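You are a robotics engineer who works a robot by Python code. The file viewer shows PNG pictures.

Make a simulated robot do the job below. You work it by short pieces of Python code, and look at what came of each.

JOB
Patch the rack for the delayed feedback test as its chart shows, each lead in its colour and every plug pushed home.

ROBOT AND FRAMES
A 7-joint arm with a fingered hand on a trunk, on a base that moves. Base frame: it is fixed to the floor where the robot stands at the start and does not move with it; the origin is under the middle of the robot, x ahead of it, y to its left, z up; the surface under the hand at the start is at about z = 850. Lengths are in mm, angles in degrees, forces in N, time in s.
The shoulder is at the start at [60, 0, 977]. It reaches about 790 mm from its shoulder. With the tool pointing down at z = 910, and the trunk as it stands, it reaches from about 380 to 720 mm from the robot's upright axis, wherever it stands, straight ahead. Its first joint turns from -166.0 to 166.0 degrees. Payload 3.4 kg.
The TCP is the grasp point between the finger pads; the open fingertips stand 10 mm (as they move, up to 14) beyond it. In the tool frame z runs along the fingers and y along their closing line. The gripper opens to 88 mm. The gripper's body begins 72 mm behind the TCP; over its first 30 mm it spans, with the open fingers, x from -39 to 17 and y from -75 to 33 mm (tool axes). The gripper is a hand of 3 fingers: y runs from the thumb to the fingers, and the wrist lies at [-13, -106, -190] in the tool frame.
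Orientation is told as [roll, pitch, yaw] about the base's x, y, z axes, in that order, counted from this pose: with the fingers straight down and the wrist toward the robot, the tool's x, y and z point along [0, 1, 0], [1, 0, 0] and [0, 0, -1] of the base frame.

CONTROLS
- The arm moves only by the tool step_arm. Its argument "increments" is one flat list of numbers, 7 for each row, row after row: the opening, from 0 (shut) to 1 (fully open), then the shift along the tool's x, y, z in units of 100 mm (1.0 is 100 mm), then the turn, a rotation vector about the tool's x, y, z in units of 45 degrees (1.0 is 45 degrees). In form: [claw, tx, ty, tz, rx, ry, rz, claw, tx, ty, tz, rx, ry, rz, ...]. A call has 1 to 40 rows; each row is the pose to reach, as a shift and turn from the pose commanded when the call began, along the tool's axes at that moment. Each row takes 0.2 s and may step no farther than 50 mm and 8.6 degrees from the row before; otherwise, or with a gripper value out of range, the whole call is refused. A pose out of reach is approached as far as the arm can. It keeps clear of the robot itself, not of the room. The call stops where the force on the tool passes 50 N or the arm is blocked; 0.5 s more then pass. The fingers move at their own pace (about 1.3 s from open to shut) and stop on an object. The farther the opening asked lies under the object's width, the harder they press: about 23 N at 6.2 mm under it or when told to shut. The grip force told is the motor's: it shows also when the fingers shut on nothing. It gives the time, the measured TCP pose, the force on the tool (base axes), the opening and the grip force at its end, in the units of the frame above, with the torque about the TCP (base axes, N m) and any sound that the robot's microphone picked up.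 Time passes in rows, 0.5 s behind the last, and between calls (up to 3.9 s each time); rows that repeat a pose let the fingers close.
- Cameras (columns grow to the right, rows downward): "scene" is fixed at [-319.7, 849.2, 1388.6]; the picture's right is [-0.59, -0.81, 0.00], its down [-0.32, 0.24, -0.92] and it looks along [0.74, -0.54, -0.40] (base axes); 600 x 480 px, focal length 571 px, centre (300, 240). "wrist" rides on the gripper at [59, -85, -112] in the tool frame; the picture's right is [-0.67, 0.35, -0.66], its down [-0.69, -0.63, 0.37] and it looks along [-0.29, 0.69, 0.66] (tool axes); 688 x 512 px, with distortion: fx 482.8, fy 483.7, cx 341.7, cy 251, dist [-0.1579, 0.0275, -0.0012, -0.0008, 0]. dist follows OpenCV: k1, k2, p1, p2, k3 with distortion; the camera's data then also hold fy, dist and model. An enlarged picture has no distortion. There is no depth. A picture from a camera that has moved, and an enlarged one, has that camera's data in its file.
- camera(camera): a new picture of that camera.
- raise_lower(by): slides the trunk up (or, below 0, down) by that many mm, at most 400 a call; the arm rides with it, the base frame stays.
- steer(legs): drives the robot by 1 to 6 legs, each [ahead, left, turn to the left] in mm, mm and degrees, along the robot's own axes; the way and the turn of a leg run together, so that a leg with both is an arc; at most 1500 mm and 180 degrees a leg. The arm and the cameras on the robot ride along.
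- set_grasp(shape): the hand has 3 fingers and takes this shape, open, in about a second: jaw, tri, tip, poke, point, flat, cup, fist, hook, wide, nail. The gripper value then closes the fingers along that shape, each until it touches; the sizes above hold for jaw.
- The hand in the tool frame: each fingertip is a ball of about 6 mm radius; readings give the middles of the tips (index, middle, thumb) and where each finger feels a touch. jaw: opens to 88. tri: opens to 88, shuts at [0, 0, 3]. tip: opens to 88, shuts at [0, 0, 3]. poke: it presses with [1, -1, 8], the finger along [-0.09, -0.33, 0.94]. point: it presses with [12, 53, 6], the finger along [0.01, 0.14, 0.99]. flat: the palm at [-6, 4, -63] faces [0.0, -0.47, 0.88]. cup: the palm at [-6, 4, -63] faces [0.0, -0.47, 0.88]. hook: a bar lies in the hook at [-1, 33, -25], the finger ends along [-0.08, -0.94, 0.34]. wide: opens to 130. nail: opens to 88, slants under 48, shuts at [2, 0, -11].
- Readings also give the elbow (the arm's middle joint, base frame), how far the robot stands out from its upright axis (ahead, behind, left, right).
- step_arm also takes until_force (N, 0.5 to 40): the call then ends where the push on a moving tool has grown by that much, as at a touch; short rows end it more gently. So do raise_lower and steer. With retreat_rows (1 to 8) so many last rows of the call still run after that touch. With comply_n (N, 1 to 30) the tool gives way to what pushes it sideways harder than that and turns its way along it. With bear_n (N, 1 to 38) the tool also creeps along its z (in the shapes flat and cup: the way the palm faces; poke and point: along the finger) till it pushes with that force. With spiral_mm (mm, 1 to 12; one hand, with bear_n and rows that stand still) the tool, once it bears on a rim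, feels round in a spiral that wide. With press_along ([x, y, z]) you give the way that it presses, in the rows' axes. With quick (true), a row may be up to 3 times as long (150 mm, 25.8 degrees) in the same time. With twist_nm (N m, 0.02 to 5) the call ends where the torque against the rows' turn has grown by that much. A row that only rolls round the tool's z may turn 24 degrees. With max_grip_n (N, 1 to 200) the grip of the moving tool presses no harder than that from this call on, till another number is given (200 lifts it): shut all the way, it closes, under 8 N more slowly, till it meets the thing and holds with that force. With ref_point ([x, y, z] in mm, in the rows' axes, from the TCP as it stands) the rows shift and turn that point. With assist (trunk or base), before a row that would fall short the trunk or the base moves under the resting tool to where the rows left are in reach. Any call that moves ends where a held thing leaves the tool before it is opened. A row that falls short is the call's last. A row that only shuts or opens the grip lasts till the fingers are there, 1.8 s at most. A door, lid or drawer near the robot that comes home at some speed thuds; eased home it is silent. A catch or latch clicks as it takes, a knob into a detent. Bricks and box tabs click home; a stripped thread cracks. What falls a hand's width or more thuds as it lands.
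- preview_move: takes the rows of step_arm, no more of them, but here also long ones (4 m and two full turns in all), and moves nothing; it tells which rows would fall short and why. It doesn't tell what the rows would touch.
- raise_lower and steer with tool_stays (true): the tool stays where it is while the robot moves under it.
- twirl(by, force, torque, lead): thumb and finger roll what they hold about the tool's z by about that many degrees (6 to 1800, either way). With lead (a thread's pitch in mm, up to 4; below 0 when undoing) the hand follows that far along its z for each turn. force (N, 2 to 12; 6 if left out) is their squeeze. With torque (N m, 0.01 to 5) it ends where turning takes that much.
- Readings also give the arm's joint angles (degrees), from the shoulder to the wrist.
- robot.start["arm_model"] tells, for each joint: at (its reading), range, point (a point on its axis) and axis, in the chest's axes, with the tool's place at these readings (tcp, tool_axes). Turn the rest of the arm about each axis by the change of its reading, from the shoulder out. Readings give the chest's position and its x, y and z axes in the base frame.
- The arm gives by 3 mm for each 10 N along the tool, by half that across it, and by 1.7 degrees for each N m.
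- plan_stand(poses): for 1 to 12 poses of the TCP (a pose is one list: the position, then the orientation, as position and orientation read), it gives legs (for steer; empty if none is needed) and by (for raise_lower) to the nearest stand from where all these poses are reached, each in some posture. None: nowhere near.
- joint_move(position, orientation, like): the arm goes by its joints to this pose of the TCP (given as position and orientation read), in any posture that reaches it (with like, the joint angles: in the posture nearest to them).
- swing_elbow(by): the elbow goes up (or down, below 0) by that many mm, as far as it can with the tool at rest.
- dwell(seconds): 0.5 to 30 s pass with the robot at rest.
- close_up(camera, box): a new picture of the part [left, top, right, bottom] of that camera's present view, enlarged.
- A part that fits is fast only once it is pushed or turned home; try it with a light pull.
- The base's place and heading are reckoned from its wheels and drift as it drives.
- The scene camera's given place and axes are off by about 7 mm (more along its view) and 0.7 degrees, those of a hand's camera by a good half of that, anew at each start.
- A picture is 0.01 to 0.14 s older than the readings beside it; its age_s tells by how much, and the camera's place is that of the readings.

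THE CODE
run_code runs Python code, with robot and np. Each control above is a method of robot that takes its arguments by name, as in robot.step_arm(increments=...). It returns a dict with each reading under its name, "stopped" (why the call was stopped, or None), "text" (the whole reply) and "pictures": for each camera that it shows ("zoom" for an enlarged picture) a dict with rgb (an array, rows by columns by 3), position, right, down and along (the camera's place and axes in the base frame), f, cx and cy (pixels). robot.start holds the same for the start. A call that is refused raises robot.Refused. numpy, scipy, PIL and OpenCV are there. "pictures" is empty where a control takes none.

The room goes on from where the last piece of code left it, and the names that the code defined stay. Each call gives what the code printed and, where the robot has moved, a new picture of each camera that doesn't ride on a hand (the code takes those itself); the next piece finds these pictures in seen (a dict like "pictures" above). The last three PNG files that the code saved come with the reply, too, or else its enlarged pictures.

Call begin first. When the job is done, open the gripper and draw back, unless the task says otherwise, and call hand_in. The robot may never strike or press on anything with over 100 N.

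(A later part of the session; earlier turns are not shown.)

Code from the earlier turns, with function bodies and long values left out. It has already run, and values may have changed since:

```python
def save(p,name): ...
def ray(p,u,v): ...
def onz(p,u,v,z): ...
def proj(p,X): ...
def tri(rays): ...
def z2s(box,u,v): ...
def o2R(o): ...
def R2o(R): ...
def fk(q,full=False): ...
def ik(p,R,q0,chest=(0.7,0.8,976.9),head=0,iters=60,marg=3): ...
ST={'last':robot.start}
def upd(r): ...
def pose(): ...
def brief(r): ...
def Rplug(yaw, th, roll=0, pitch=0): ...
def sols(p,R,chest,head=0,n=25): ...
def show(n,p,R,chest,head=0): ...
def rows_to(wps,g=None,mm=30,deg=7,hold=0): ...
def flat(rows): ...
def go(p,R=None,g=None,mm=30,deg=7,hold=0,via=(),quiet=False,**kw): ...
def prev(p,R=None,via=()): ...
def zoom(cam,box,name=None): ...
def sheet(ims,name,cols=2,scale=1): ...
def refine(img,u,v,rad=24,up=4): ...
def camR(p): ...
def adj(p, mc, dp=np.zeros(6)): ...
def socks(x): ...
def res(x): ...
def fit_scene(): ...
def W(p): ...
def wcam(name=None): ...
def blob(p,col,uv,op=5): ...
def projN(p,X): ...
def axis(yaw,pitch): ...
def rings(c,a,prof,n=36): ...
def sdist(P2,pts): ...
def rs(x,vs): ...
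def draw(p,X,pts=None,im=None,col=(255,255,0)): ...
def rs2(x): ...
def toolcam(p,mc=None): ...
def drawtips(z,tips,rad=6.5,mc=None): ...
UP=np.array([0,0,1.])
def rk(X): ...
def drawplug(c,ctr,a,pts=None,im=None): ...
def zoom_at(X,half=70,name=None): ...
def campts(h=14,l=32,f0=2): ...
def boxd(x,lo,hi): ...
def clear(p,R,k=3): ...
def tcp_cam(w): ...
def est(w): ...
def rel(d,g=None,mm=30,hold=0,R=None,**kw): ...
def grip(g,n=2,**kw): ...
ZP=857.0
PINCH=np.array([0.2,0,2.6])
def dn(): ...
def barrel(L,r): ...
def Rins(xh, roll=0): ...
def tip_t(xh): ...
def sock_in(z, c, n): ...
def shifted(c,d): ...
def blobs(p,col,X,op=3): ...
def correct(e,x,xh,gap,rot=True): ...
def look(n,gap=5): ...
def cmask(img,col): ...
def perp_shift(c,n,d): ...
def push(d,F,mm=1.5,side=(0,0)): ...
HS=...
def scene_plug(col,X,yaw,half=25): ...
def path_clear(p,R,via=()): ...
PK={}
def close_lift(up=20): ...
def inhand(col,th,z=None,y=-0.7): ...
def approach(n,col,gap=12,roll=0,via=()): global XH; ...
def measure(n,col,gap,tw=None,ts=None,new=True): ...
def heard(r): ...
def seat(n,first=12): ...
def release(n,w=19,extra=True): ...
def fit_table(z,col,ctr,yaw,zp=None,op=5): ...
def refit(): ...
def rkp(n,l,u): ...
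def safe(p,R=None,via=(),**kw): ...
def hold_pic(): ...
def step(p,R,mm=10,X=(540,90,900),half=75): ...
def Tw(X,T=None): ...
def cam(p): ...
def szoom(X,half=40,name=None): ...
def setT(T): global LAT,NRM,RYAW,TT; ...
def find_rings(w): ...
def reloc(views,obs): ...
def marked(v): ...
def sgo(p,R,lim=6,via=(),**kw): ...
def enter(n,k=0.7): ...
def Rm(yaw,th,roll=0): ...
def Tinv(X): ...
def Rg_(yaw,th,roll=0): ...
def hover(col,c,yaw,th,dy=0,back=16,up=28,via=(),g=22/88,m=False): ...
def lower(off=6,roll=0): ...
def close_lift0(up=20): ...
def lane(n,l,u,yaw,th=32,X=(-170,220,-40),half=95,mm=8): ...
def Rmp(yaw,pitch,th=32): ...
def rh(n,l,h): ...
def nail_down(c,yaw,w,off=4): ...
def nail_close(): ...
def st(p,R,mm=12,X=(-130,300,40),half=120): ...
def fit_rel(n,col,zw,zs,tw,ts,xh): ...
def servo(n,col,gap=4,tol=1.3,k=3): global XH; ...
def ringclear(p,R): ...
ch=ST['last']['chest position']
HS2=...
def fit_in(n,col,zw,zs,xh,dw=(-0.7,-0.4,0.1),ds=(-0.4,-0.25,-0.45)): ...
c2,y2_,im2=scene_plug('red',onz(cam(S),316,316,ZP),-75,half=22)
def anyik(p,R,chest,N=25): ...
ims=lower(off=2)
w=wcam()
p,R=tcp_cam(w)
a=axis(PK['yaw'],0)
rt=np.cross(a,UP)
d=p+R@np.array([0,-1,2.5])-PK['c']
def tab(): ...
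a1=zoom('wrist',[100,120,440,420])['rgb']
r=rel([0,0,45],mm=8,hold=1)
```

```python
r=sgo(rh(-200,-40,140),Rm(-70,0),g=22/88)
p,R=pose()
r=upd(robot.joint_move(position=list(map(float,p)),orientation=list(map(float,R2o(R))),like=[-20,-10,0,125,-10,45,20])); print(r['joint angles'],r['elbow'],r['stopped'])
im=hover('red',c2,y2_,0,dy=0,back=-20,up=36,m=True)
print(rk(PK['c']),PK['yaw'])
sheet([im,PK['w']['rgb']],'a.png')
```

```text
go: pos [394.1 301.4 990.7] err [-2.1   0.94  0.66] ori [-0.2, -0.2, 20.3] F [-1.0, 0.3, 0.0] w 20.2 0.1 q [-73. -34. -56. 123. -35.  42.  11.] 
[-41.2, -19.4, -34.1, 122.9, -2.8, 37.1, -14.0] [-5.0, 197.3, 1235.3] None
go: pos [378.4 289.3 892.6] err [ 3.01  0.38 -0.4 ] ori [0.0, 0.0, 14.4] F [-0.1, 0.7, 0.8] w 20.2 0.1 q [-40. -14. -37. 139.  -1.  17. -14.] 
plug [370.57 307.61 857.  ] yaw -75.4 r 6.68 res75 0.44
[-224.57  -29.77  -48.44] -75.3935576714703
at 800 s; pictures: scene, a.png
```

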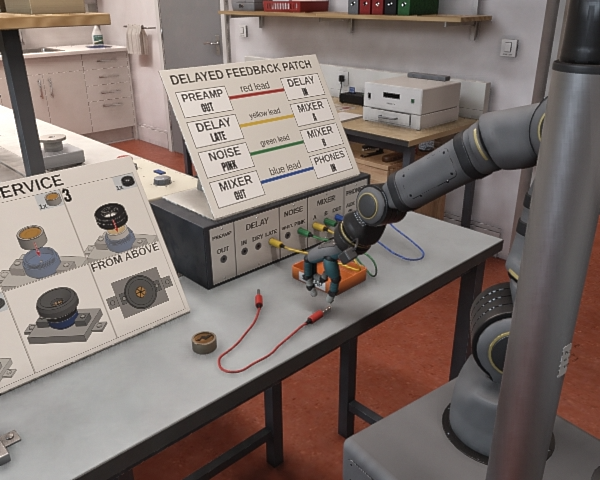

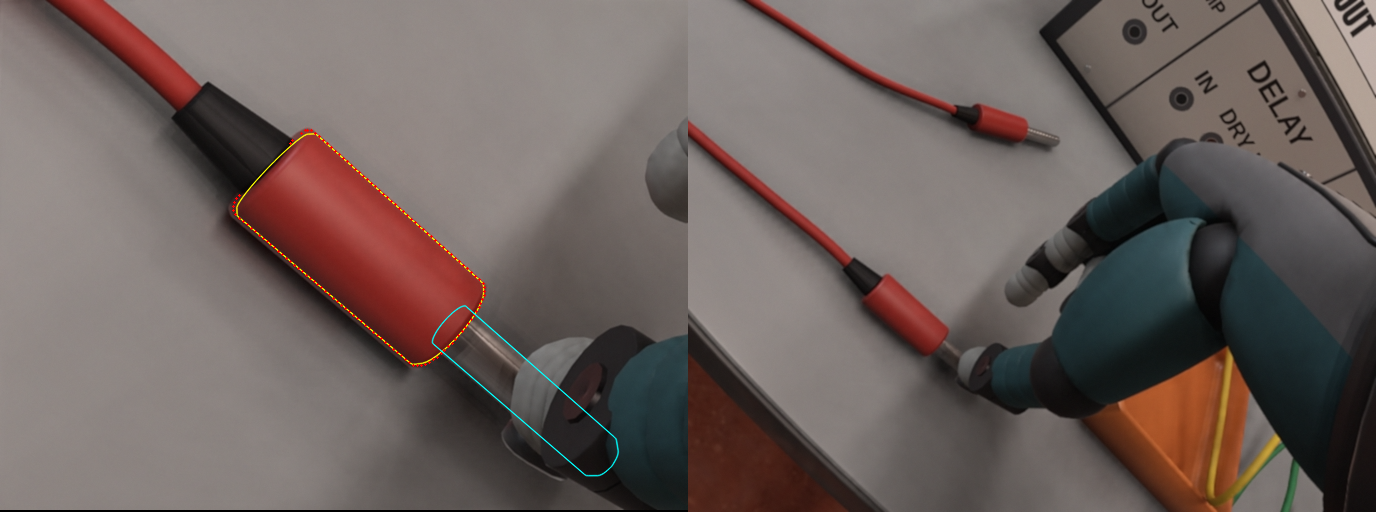

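```python
R=Rm(PK['yaw'],0); tg=PK['c']-axis(PK['yaw'],0)*2-R@PINCH-[0,0,3]
t=robot.preview_move(increments=flat(rows_to([(tg+[0,0,30],R),(tg,R)])))['text']; print(t[:200]); assert 'every row is in reach' in t
ims=lower(off=2)
w=wcam(); p,R=tcp_cam(w); a=axis(PK['yaw'],0); rt=np.cross(a,UP)
d=p+R@np.array([0,-1,2.5])-PK['c']; print('along,right',d@a,d@rt)
assert abs(d@rt)<3.5 and abs(d@a+2)<5
r=grip(0,n=3,max_grip_n=8,bear_n=2.5,press_along=dn())
r=rel([0,0,6],mm=3,hold=1); print(r['fingertips'],r.get('touch'))
r=grip(0,n=3,max_grip_n=12)
sheet(ims+[zoom('wrist',[200,220,440,420])['rgb'],tab()],'a.png')
```

```text
every row is in reach
fingertips at the last pose, as now bent (base frame): [[385.0, 314.0, 853.0], [367.0, 301.0, 897.0], [351.0, 305.0, 854.0]]
go: pos [371.4 310.9 860.3] err [0.1 2.3 3.9] ori [0.0, 0.0, 14.4] F [0.1, 0.3, 0.2] w 20.4 0.0 q [-43. -10. -38. 142.   3.   9. -13.] stopped in row 14: the force on the tool changed by as much as was asked; the commanded pose now lies on the row's line, as far along as the tool got
tips [[0.2, 17.3, 4.1], [-7.6, -3.2, -40.3], [0.2, -17.7, 3.1]] touch [[1.9, 19.3, 10.0], None, None]
tip heights [857.8, 902.2, 858.7] [851.9]
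along,right 0.6223601976101365 1.2552437660604696
grip w 9.9 f 8.6 tips [[1.3, 10.0, 2.4], [-7.8, -2.3, -48.9], [-0.6, -10.3, 1.9]] touch [[2.2, 7.9, 5.4], None, [0.8, -6.5, 2.2]] F [-0.51, -0.02, 3.46] 
go: pos [371.5 308.8 864.9] err [-0.2 -2.  -1. ] ori [-0.1, 0.0, 14.4] F [0.8, 0.4, -0.3] w 9.8 8.1 q [-41. -10. -36. 142.   1.  10. -12.] 
[[1.3, 10.0, 2.4], [-7.8, -2.3, -48.9], [-0.6, -10.3, 1.9]] [[1.3, 7.1, 2.2], None, [0.0, -7.7, 2.0]]
grip w 8.1 f 11.8 tips [[-0.7, 11.3, 3.0], [-7.8, -2.3, -48.9], [0.8, -9.7, 2.3]] touch [[0.2, 7.6, 3.4], None, [1.2, -5.8, 3.6]] F [0.04, 0.19, -0.35]
at 809 s; pictures: scene, a.png
```

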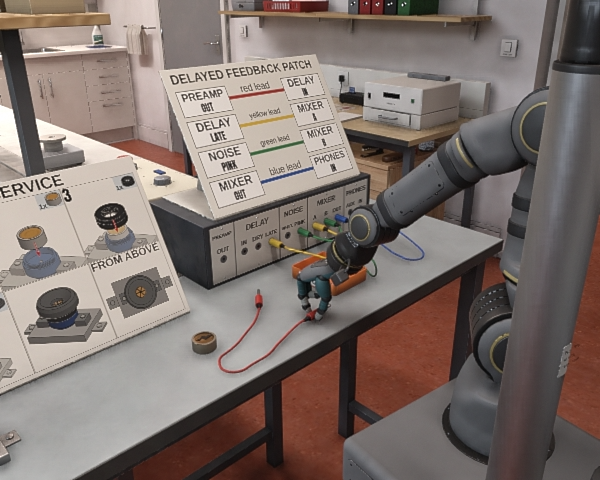

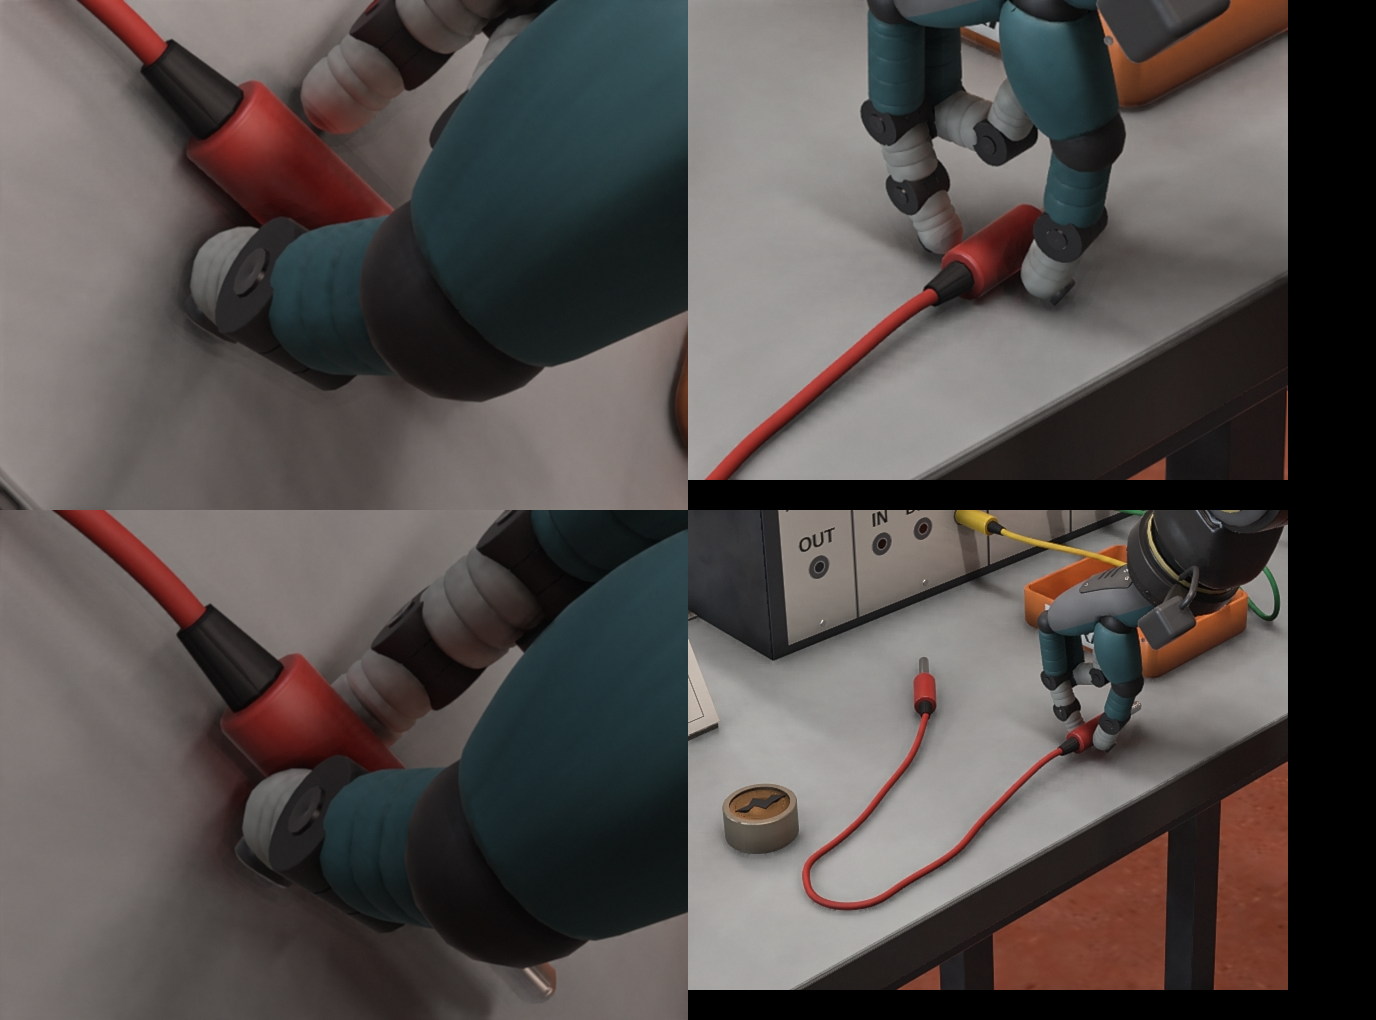

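```python
r=sgo(rh(-175,-30,15),Rm(-55,0),mm=4,deg=2,hold=2)
a1=tab()
r=sgo(rh(-138,-42,15),Rm(-20,0),mm=3,deg=2,hold=2); print(r['fingertips'],r.get('touch'))
sheet([a1,tab(),zoom('wrist',[100,120,440,420])['rgb']],'a.png')
```

```text
go: pos [419.5 314.2 863.8] err [-0.3   0.77 -1.24] ori [0.2, 0.0, 35.1] F [0.7, 0.1, -0.7] w 8.1 12.4 q [-110.  -17. -107.  126.   17.   19.  -52.] 
go: pos [458.2 304.9 865.2] err [ 0.21 -1.14  0.16] ori [0.0, 0.1, 70.0] F [-0.2, 0.1, -0.6] w 8.4 11.9 q [-124.  -41. -117.  102.   -1.   45.  -73.] 
[[0.1, 9.9, 3.0], [-7.8, -2.3, -48.9], [0.8, -9.7, 2.3]] [[0.4, 6.7, 2.8], None, [1.4, -6.3, 1.9]]
at 817 s; pictures: scene, a.png
```

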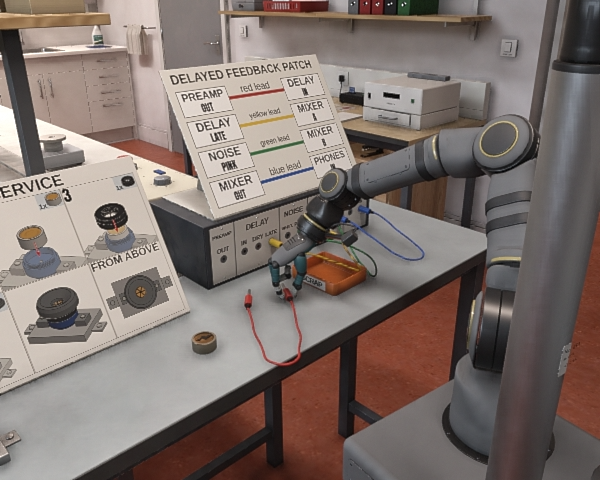

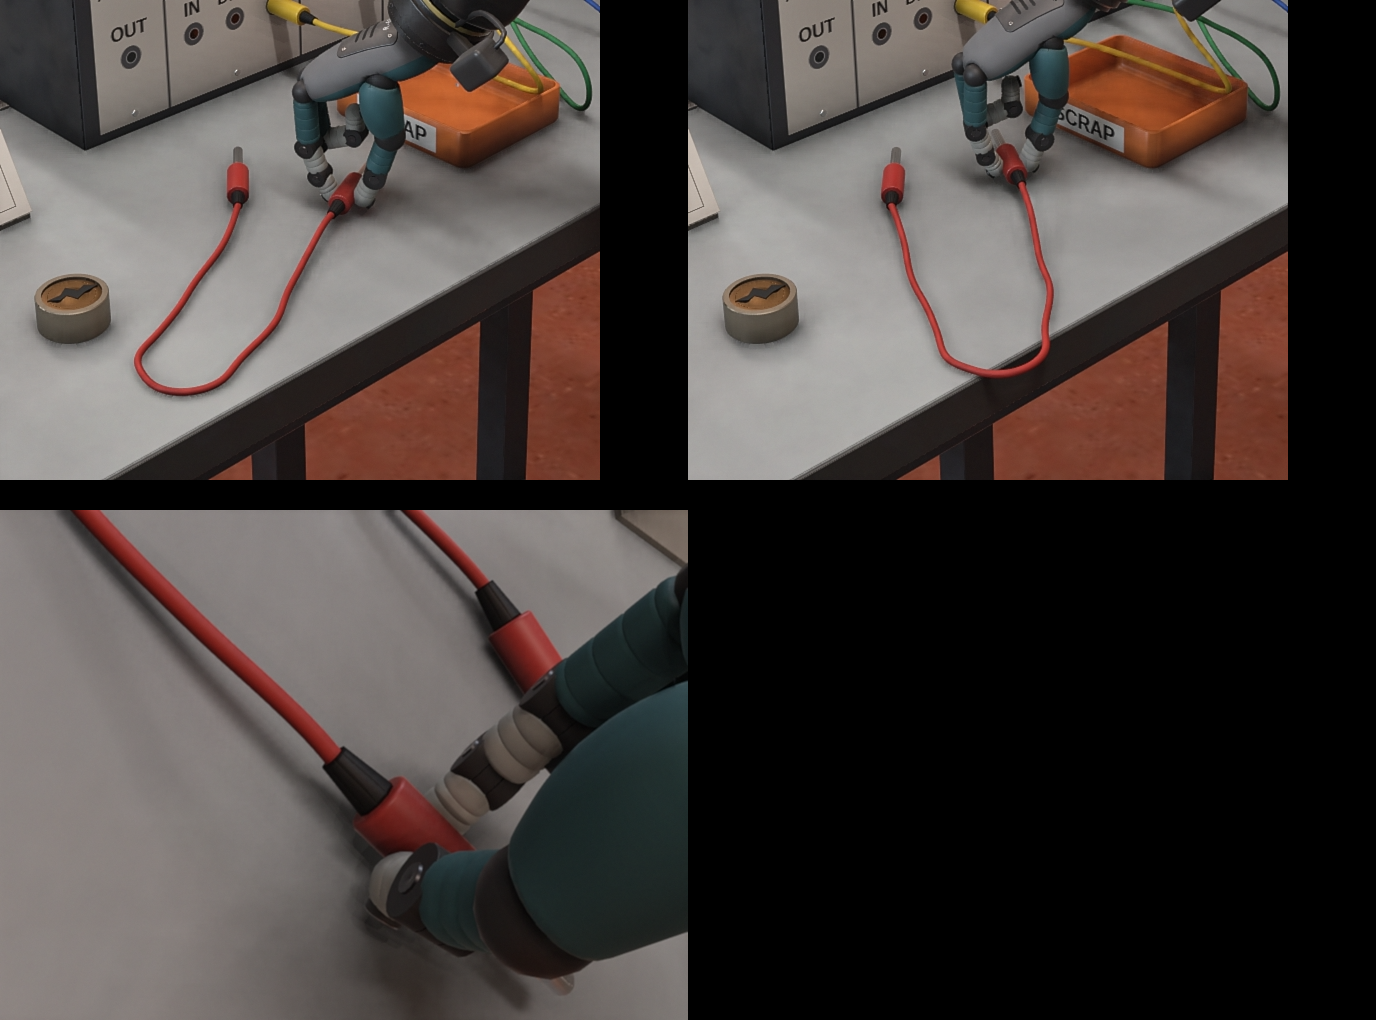

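```python
r=rel([0,0,-11],mm=0.8,until_force=2)
r=grip(22/88,n=4)
r=rel([0,0,45],mm=8,hold=1)
r=sgo(rh(-160,-20,150),Rm(-50,0))
S=robot.camera(camera='scene')['pictures']['scene']
a1=tab()
c1,y1_,im1=scene_plug('red',onz(cam(S),249,300,ZP),-35,half=20); c2,y2_,im2=scene_plug('red',onz(cam(S),288,294,ZP),-20,half=20)
print(rk(c1),rk(c2))
sheet([a1,im1,im2],'a.png')
```

```text
go: pos [458.6 306.  860.7] err [0.4 1.1 6.5] ori [0.0, 0.0, 70.0] F [1.4, -1.0, 1.6] w 8.5 12.5 q [-125.  -41. -118.  102.    0.   44.  -74.] stopped in row 10: the force on the tool changed by as much as was asked; the commanded pose now lies on the row's line, as far along as the tool got
grip w 22.6 f 5.4 tips [[1.0, 12.5, 1.4], [-6.6, -3.8, -42.2], [0.5, -10.4, 0.9]] touch [[1.8, 7.8, 2.7], None, [0.9, -4.8, 1.7]] F [0.0, -0.17, 0.91] 
go: pos [459.  305.9 860.9] err [ -0.1   0.3 -44.7] ori [0.0, 0.1, 70.0] F [0.3, -0.1, 0.8] w 21.4 0.1 q [-125.  -41. -118.  102.   -0.   45.  -74.] stopped in row 2: the held thing left the tool; the commanded pose is now the measured one
go: pos [433.8 324.7 999.9] err [ 0.33 -0.49 -0.14] ori [-0.2, 0.0, 39.7] F [0.0, -1.0, 0.2] w 22.5 0.0 q [-81. -11. -75. 108.  15.  45. -44.] 
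plug [491.68 371.9  857.  ] yaw -34.6 r 6.68 res75 0.93
plug [459.79 305.54 857.  ] yaw -24.9 r 6.73 res75 0.85
[-96.52  19.26 -48.44] [-136.27  -42.71  -48.44]
at 824 s; pictures: scene, a.png
```

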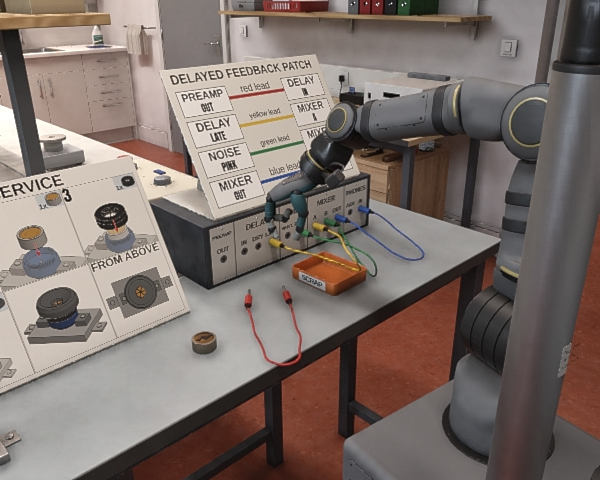

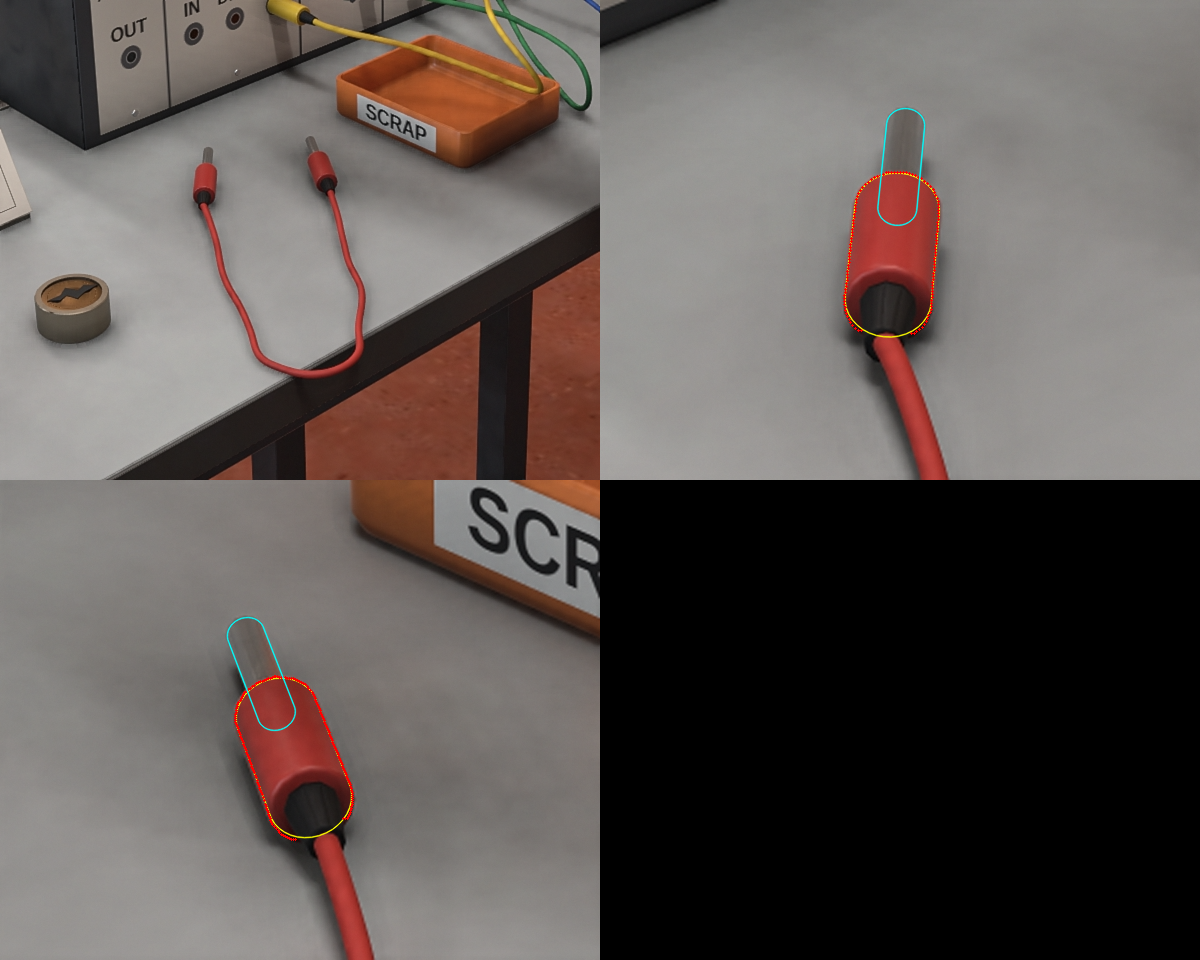

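```python
PK['m']=False
for dy in (0,5,10):
  for th in (20,25,30):
    R=Rplug(y1_+dy,th); p=c1-axis(y1_,0)*6-R@PINCH
    q,ok=ik(p,R,[-50,55,-45,70,0,80,140],chest=ch,head=-0.3,iters=200)
    print(dy,th,clear(p,R,2),ok,np.round(q))
```

```text
0 20 [(36.7, 'cam'), (76.1, 'th2')] True [-53.  58. -45.  63.   1.  91. 148.]
0 25 [(48.0, 'cam'), (77.1, 'th2')] True [-57.  58. -47.  66.  -1.  88. 152.]
0 30 [(59.5, 'cam'), (78.0, 'th2')] True [-60.  58. -49.  69.  -2.  85. 157.]
5 20 [(44.3, 'cam'), (78.3, 'th2')] True [-56.  56. -46.  68.  -1.  86. 146.]
5 25 [(55.4, 'cam'), (79.3, 'th2')] True [-59.  55. -47.  71.  -3.  83. 150.]
5 30 [(66.8, 'cam'), (80.3, 'th2')] True [-63.  56. -49.  74.  -4.  80. 154.]
10 20 [(52.0, 'cam'), (80.6, 'th2')] True [-58.  53. -46.  72.  -3.  82. 143.]
10 25 [(62.9, 'cam'), (81.7, 'th2')] True [-62.  53. -48.  76.  -5.  78. 147.]
10 30 [(74.0, 'cam'), (82.5, 'th1')] True [-65.  53. -50.  79.  -7.  75. 152.]
at 824 s; pictures: none, as the robot has not moved
```

```python
r=sgo(rh(-190,-20,160),Rplug(80,10),g=22/88)
r=sgo(rh(-170,0,140),Rplug(10,22),g=22/88)
r=sgo(rh(-150,15,110),Rplug(-20,25),g=22/88); print(r['elbow'])
im=hover('red',c1,y1_,25,dy=3,back=16,up=30,m=False)
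print(rk(PK['c']),PK['yaw'],ST['last']['elbow'])
sheet([im,PK['w']['rgb']],'a.png')
```

```text
go: pos [ 402.   321.6 1009.1] err [-1.69  0.07 -0.94] ori [10.2, -0.2, -9.9] F [-0.3, -0.1, 0.4] w 22.5 0.1 q [-37. -19. -23. 122. -21.  39.  37.] 
go: pos [421.2 345.3 990.6] err [0.1  1.48 0.56] ori [22.0, 0.0, -79.8] F [-0.6, -0.5, 0.5] w 22.5 0.1 q [-25.   2.   7. 109. -45.  72. 135.] 
go: pos [439.1 360.9 959.6] err [-0.02 -0.25 -0.44] ori [24.8, 0.0, -110.1] F [0.4, 0.3, 0.0] w 22.5 0.1 q [-28.  23.   6.  89. -41.  91. 161.] 
[142.3, 319.2, 1209.2]
go: pos [478.5 380.1 886. ] err [-0.01 -0.89 -1.  ] ori [24.7, -0.4, -121.5] F [0.3, 0.4, 0.2] w 22.5 0.1 q [-30.  44.   4.  70. -37.  95. 169.] 
plug [490.58 371.26 857.  ] yaw -34.7 r 6.79 res75 0.39
[-97.7   18.76 -48.44] -34.6866865390635 [206.3, 353.9, 1148.8]
at 831 s; pictures: scene, a.png
```

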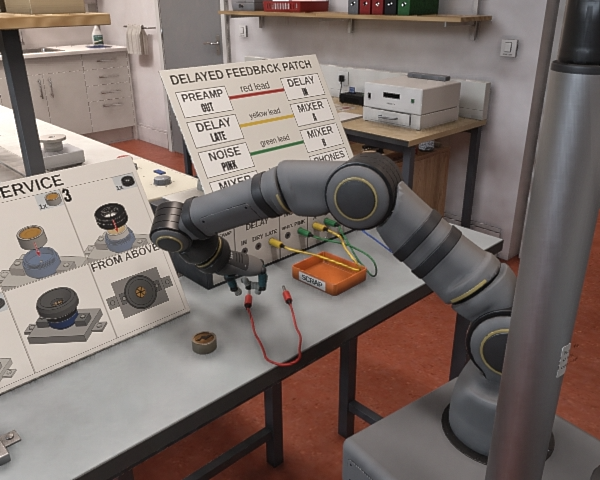

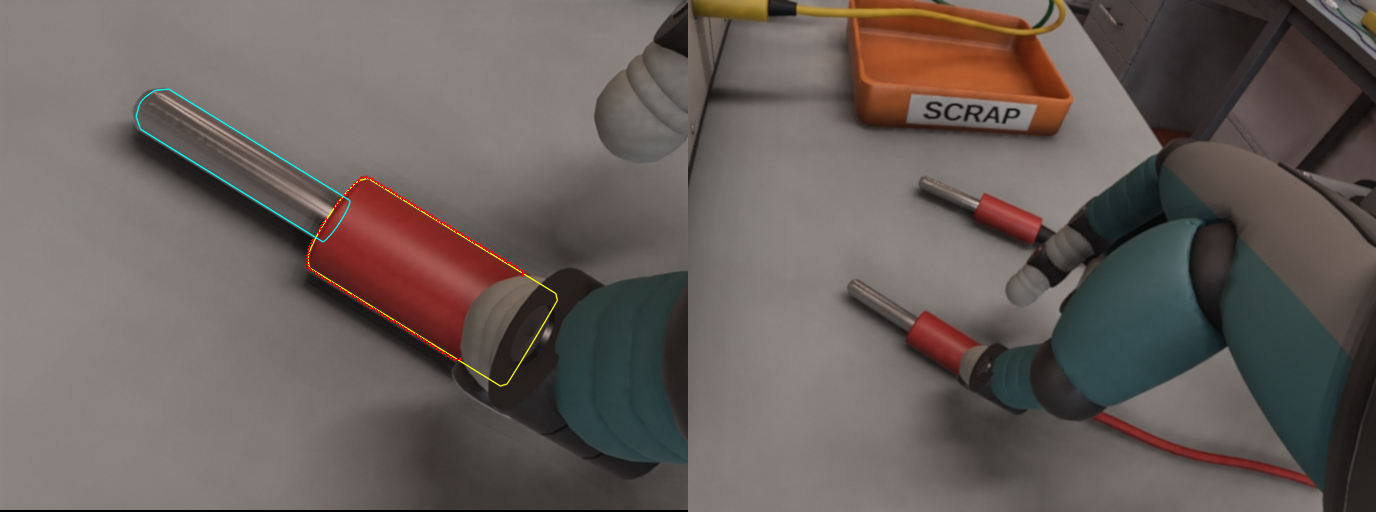

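```python
PK['dy']=4
R=Rplug(PK['yaw']+4,25); tg=PK['c']-axis(PK['yaw'],0)*6-R@PINCH-[0,0,3]
t=robot.preview_move(increments=flat(rows_to([(tg+[0,0,30],R),(tg,R)])))['text']; print(t[:200]); assert 'every row is in reach' in t
ims=lower(off=6)
w=wcam(); p,R=tcp_cam(w); a=axis(PK['yaw'],0); rt=np.cross(a,UP)
d=p+R@np.array([0,-1,2.5])-PK['c']; print('along,right',d@a,d@rt)
sheet(ims,'a.png')
```

```text
every row is in reach
fingertips at the last pose, as now bent (base frame): [[477.0, 360.0, 854.0], [466.0, 390.0, 890.0], [495.0, 391.0, 855.0]]
go: pos [485.  376.6 862.1] err [-1.5 -1.1  5.5] ori [25.3, 0.2, -120.8] F [-0.1, -0.1, 2.3] w 22.5 0.1 q [-30.  46.   3.  70. -38.  91. 170.] stopped in row 12: the force on the tool changed by as much as was asked; the commanded pose now lies on the row's line, as far along as the tool got
tips [[-0.2, 16.6, 2.9], [-6.7, -2.5, -39.7], [1.3, -16.6, 2.3]] touch [[-4.7, 18.4, 8.6], None, [-4.7, -18.7, 9.4]]
tip heights [858.4, 894.2, 859.6] [851.3, 850.7]
along,right -5.233298010023325 -3.7318057100530355
at 836 s; pictures: scene, a.png
```

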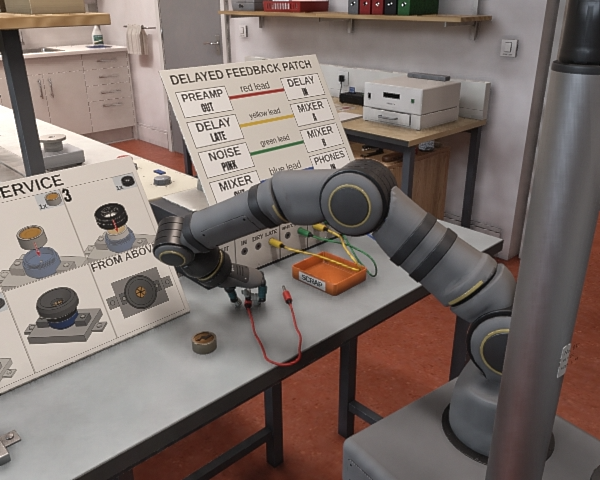

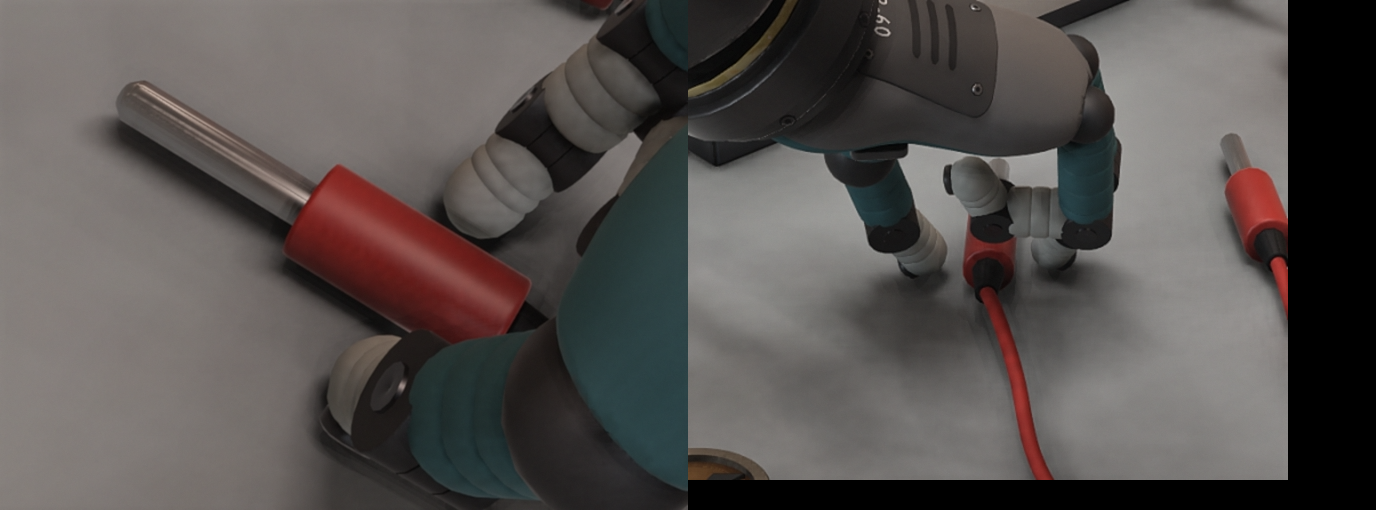

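```python
XH,im=close_lift(up=15)
a1=tab()
Ri=Rins(XH,0)
r=sgo(rh(-88,5,50),Ri,mm=4,deg=3,hold=1); print(r['fingertips'],r.get('touch'))
XH,im2=inhand('red',25)
sheet([im,a1,im2,tab()],'a.png')
```

```text
grip w 11.1 f 3.7 tips [[0.5, 9.6, 3.0], [-6.7, -3.1, -44.1], [-0.5, -13.5, 2.6]] touch [[-0.4, 5.9, 3.6], None, [-0.7, -10.5, 4.3]] F [-0.26, -0.01, 2.21] 
go: pos [484.9 377.4 873.8] err [-0.2  0.5 -3.2] ori [25.3, 0.2, -120.8] F [-0.9, -0.9, -0.6] w 11.0 3.4 q [-30.  45.   3.  70. -38.  92. 169.] 
[[0.5, 9.6, 3.0], [-6.7, -3.1, -44.1], [-0.5, -13.5, 2.6]] [[1.1, 6.2, 3.7], None, [0.9, -7.8, 3.6]]
grip w 10.8 f 10.4 tips [[0.9, 8.7, 3.0], [-7.4, -2.2, -48.8], [0.9, -12.0, 1.6]] touch [[0.0, 6.0, 3.1], None, [0.1, -8.0, 3.3]] F [0.05, -0.08, -0.25] 
inhand [ 4.28 -0.7   4.8  -4.32 24.52  1.01]
go: pos [501.8 358.4 900.8] err [-0.08 -0.39  0.76] ori [24.7, -0.2, -87.0] F [0.4, 0.7, -0.2] w 10.9 9.9 q [-26.  27.   4.  94. -51.  67. 149.] 
[[0.9, 8.7, 3.0], [-7.4, -2.2, -48.8], [0.9, -12.0, 1.6]] [[-0.5, 5.9, 2.5], None, [0.5, -7.9, 2.8]]
inhand [ 4.41 -0.7   4.75 -3.95 23.53  1.01]
at 843 s; pictures: scene, a.png
```

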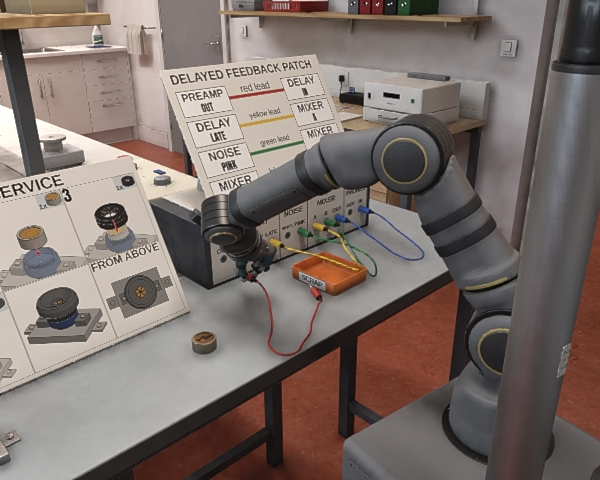

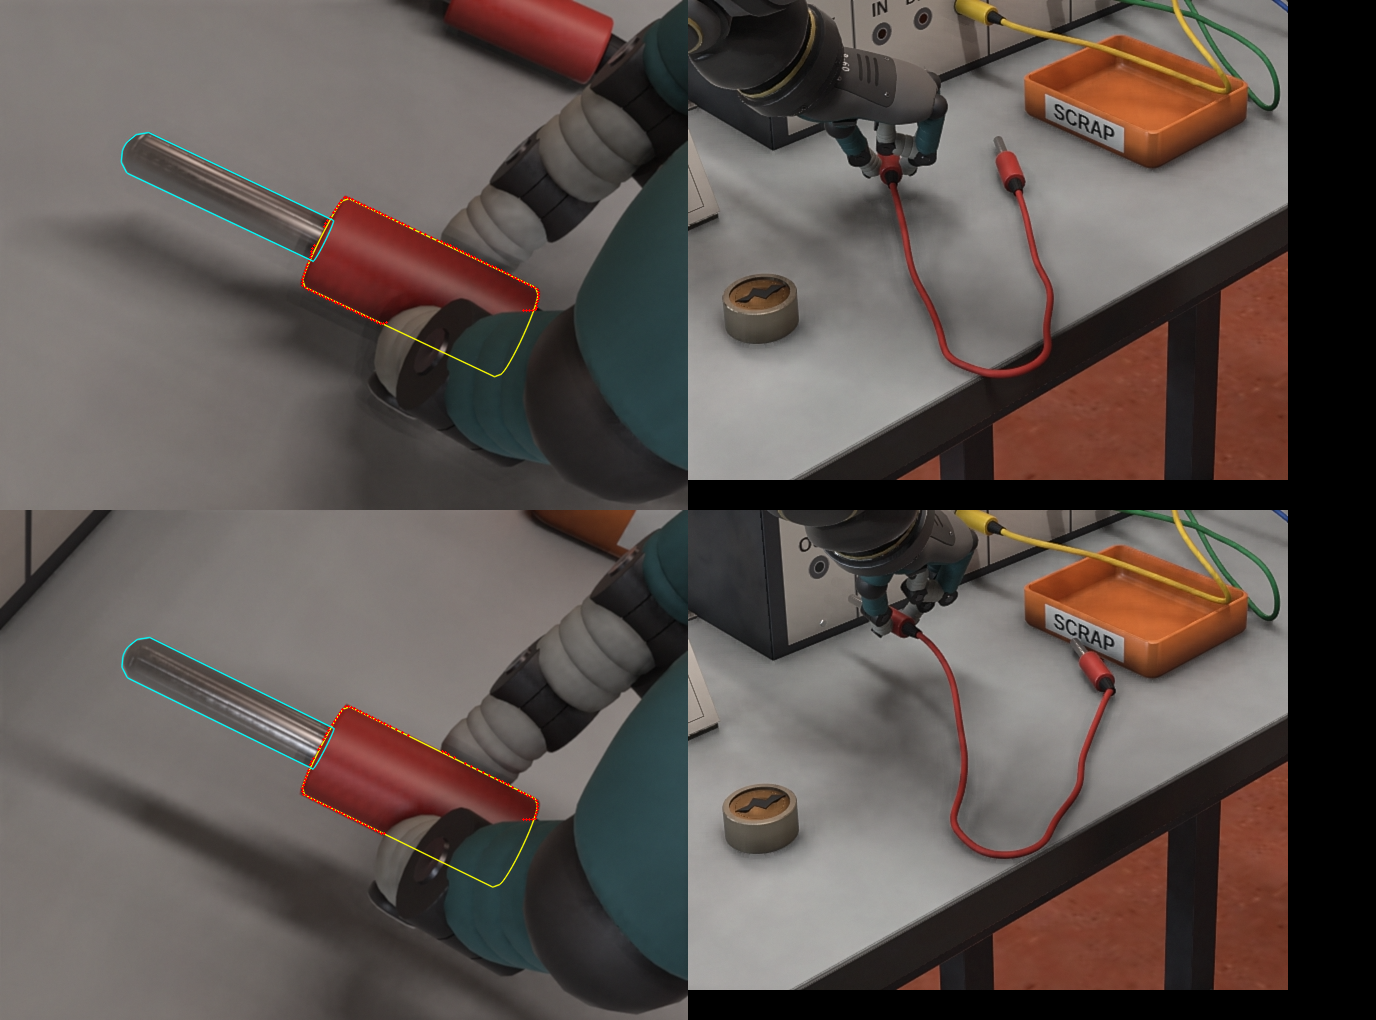

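```python
def red2(px,yaw):
    global S
    S=robot.camera(camera='scene')['pictures']['scene']
    c,y,im=scene_plug('red',onz(cam(S),*px,ZP),yaw,half=20); print(rk(c)); return c,y,im
c2,y2_,im2=red2((315,293),-15)
r=sgo(rh(-92,45,30),Rplug(0,24),mm=3,deg=3,hold=2)
a1=tab()
r=sgo(rh(-100,70,18),Rplug(10,24),mm=3,deg=3,hold=2)
sheet([im2,a1,tab()],'a.png')
```

```text
plug [437.02 254.52 857.  ] yaw -19.3 r 6.79 res75 1.50
[-165.1   -90.57  -48.44]
go: pos [494.1 397.5 879.9] err [ 1.07 -0.5  -0.14] ori [24.0, 0.1, -89.7] F [-0.3, -0.3, -0.3] w 10.9 10.1 q [-30.  33.   5.  89. -49.  72. 154.] 
go: pos [481.6 422.7 866.3] err [-0.44  0.86 -1.74] ori [23.9, 0.0, -80.4] F [0.2, -0.4, -1.0] w 10.9 10.7 q [-32.  30.   6.  95. -52.  66. 153.]
at 850 s; pictures: scene, a.png
```

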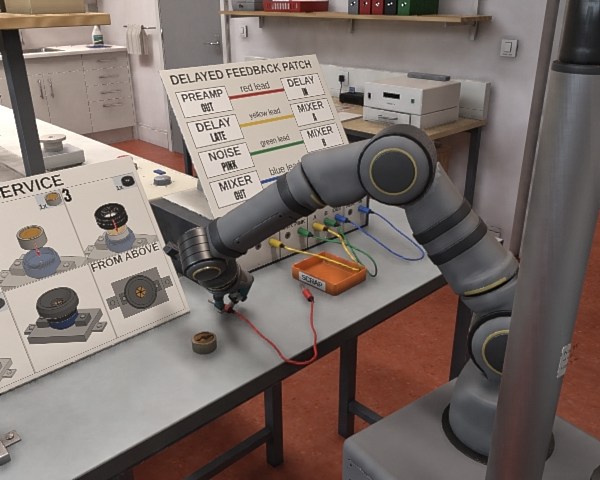

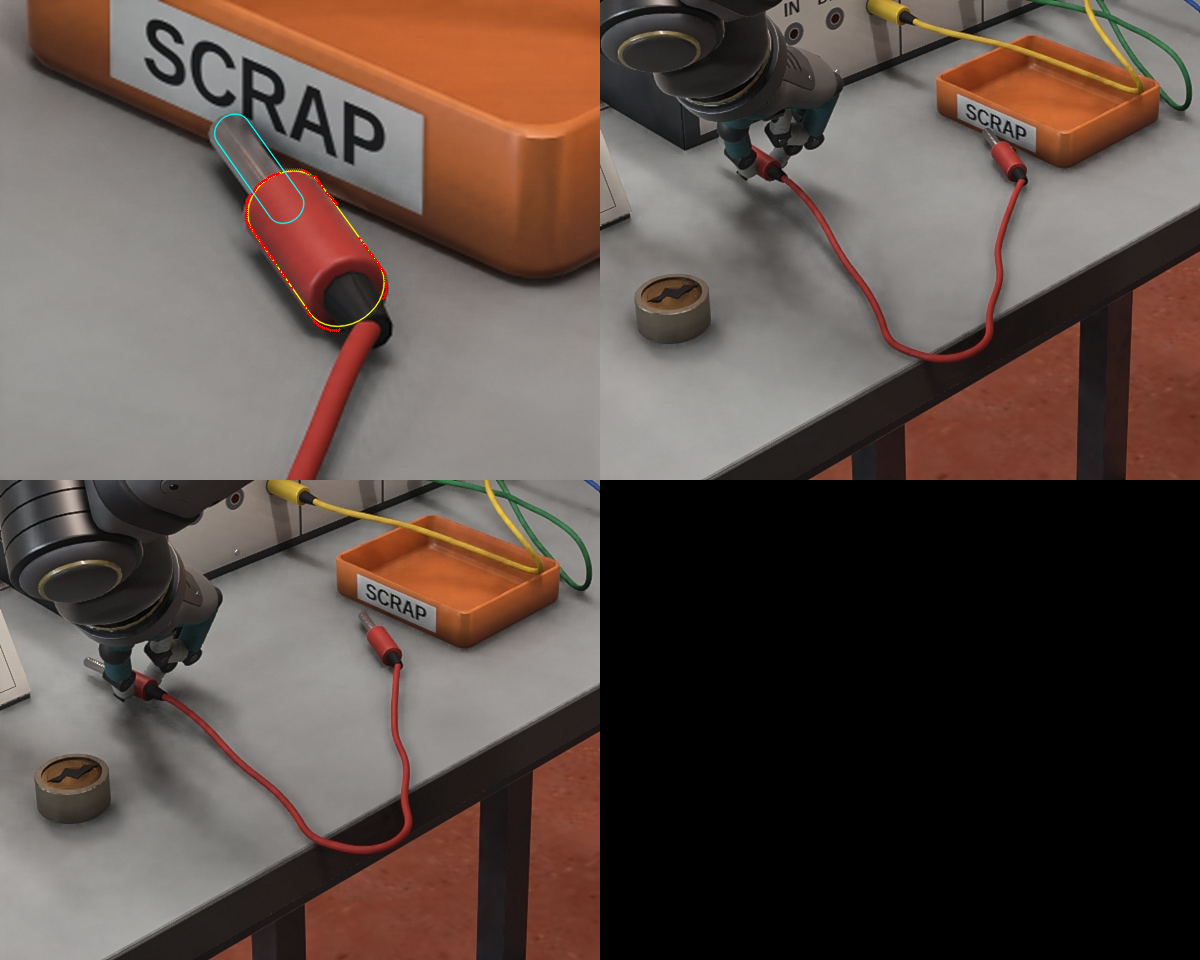

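```python
r=sgo(rh(-104,85,13),Rplug(30,24),mm=2,deg=2,hold=2)
a1=tab()
c2,y2_,im2=red2((305,295),-19)
sheet([a1,im2],'a.png')
```

```text
go: pos [475.6 436.2 863.3] err [-0.64 -0.04  0.26] ori [24.2, 0.1, -59.7] F [0.7, -0.4, -0.5] w 9.8 10.5 q [-30.  23.   7. 108. -62.  49. 146.] 
plug [442.81 271.43 857.  ] yaw -18.2 r 6.62 res75 1.44
[-157.29  -74.5   -48.44]
at 852 s; pictures: scene, a.png
```

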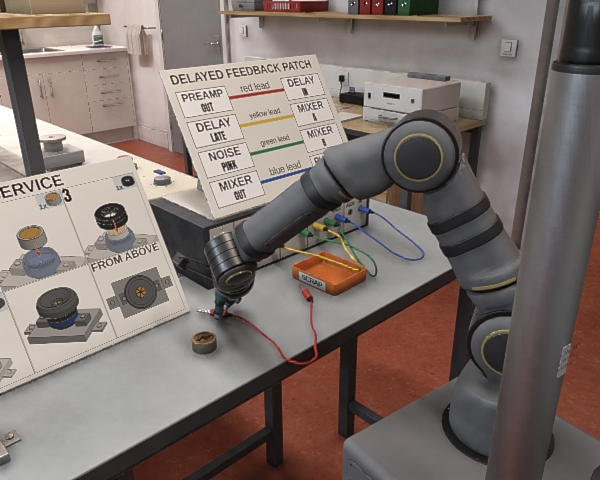

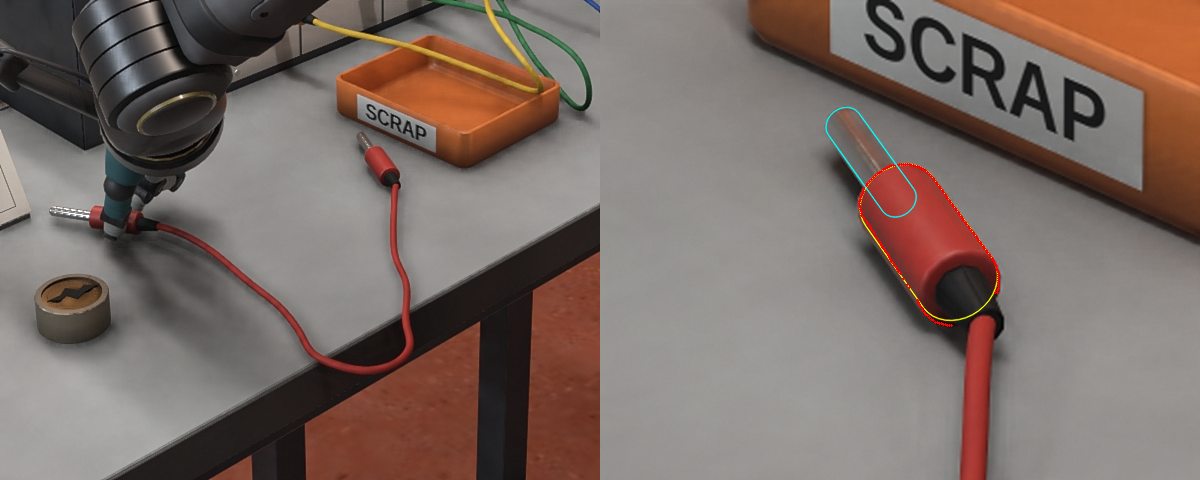

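```python
z=zoom('scene',[180,240,380,400]); cz=cam(z)
for uv in [(339,107),(462,166),(557,120)]: print(rk(onz(cz,*uv,850)))
for uv in [(337,77),(462,133),(558,88)]: print(rk(onz(cz,*uv,878)))
def trayclear(p,R):
    return sorted([(round(float(boxd(rk(p+R@c_),(-186,-212,-56),(-73,-112,-27))-r_),1),n_) for c_,r_,n_ in HS2+[h for h in HS if h[2]=='palm']])[:3]
for dy in (-8,0,5):
  for th in (22,28):
    R=Rplug(y2_+dy,th); print(dy,th,trayclear(c2-axis(y2_,0)*6-R@PINCH,R))
```

```text
[ -68.1  -120.43  -55.44]
[-184.92 -118.8   -55.44]
[-185.99 -210.43  -55.44]
[ -75.54 -112.38  -27.44]
[-190.45 -112.53  -27.44]
[-191.34 -203.79  -27.44]
-8 22 [(7.8, 'idx25'), (10.0, 'idx3'), (10.6, 'idx2')]
-8 28 [(9.2, 'idx25'), (11.2, 'idx2'), (11.5, 'idx3')]
0 22 [(4.9, 'idx25'), (7.5, 'idx3'), (8.5, 'idx2')]
0 28 [(5.9, 'idx25'), (7.9, 'idx3'), (9.0, 'idx2')]
5 22 [(3.4, 'idx25'), (6.8, 'idx3'), (7.5, 'idx2')]
5 28 [(4.1, 'idx25'), (6.4, 'idx3'), (7.8, 'idx2')]
at 852 s; pictures: 1139_zoom.png
```

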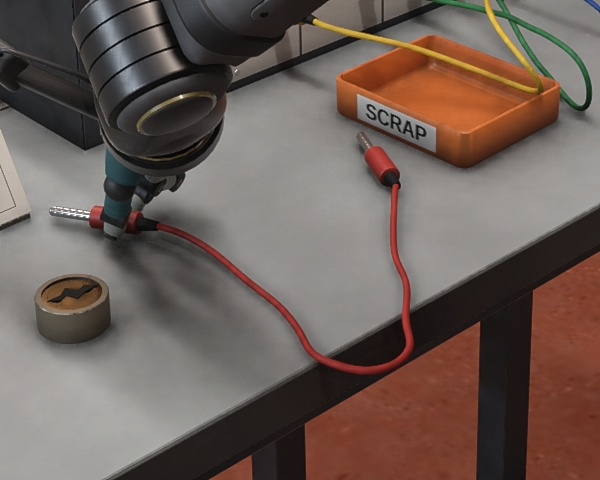

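```python
r=rel([0,0,-8],mm=0.8,until_force=2)
r=grip(22/88,n=6); robot.dwell(seconds=0.5)
r=rel([0,0,40],mm=8,hold=1)
if r['stopped']: r=rel([0,0,40],mm=8,hold=1)
a1=tab()
r=sgo(rh(-150,-20,100),Rplug(-5,25))
a2=tab()
c2,y2_,im2=red2((306,294),-19)
sheet([a1,a2,im2],'a.png')
```

```text
go: pos [477.1 435.1 859.6] err [ 1.5 -1.1  4.3] ori [24.2, 0.1, -59.7] F [-0.6, -0.2, 1.4] w 9.2 12.7 q [-30.  24.   6. 108. -62.  49. 146.] stopped in row 8: the force on the tool changed by as much as was asked; the commanded pose now lies on the row's line, as far along as the tool got
grip w 19.7 f 0.1 tips [[0.3, 13.9, 4.0], [-7.4, -2.8, -44.9], [0.0, -13.3, 1.3]] touch [None, None, [-3.5, -15.0, 8.6]] F [-0.2, 0.05, 0.71] 
go: pos [476.1 435.9 899.6] err [-1.2  0.7  0.3] ori [24.2, 0.1, -59.7] F [0.6, -0.1, 1.4] w 22.1 0.1 q [-29.  19.   8. 106. -57.  52. 139.] 
go: pos [444.1 326.4 950.2] err [ 0.71 -0.01  0.16] ori [24.9, 0.2, -94.9] F [-0.4, -0.8, 0.5] w 21.9 0.0 q [-27.  13.   3. 104. -46.  74. 150.] 
plug [442.81 271.88 857.  ] yaw -18.3 r 6.66 res75 1.34
[-157.23  -74.05  -48.44]
at 861 s; pictures: scene, a.png
```

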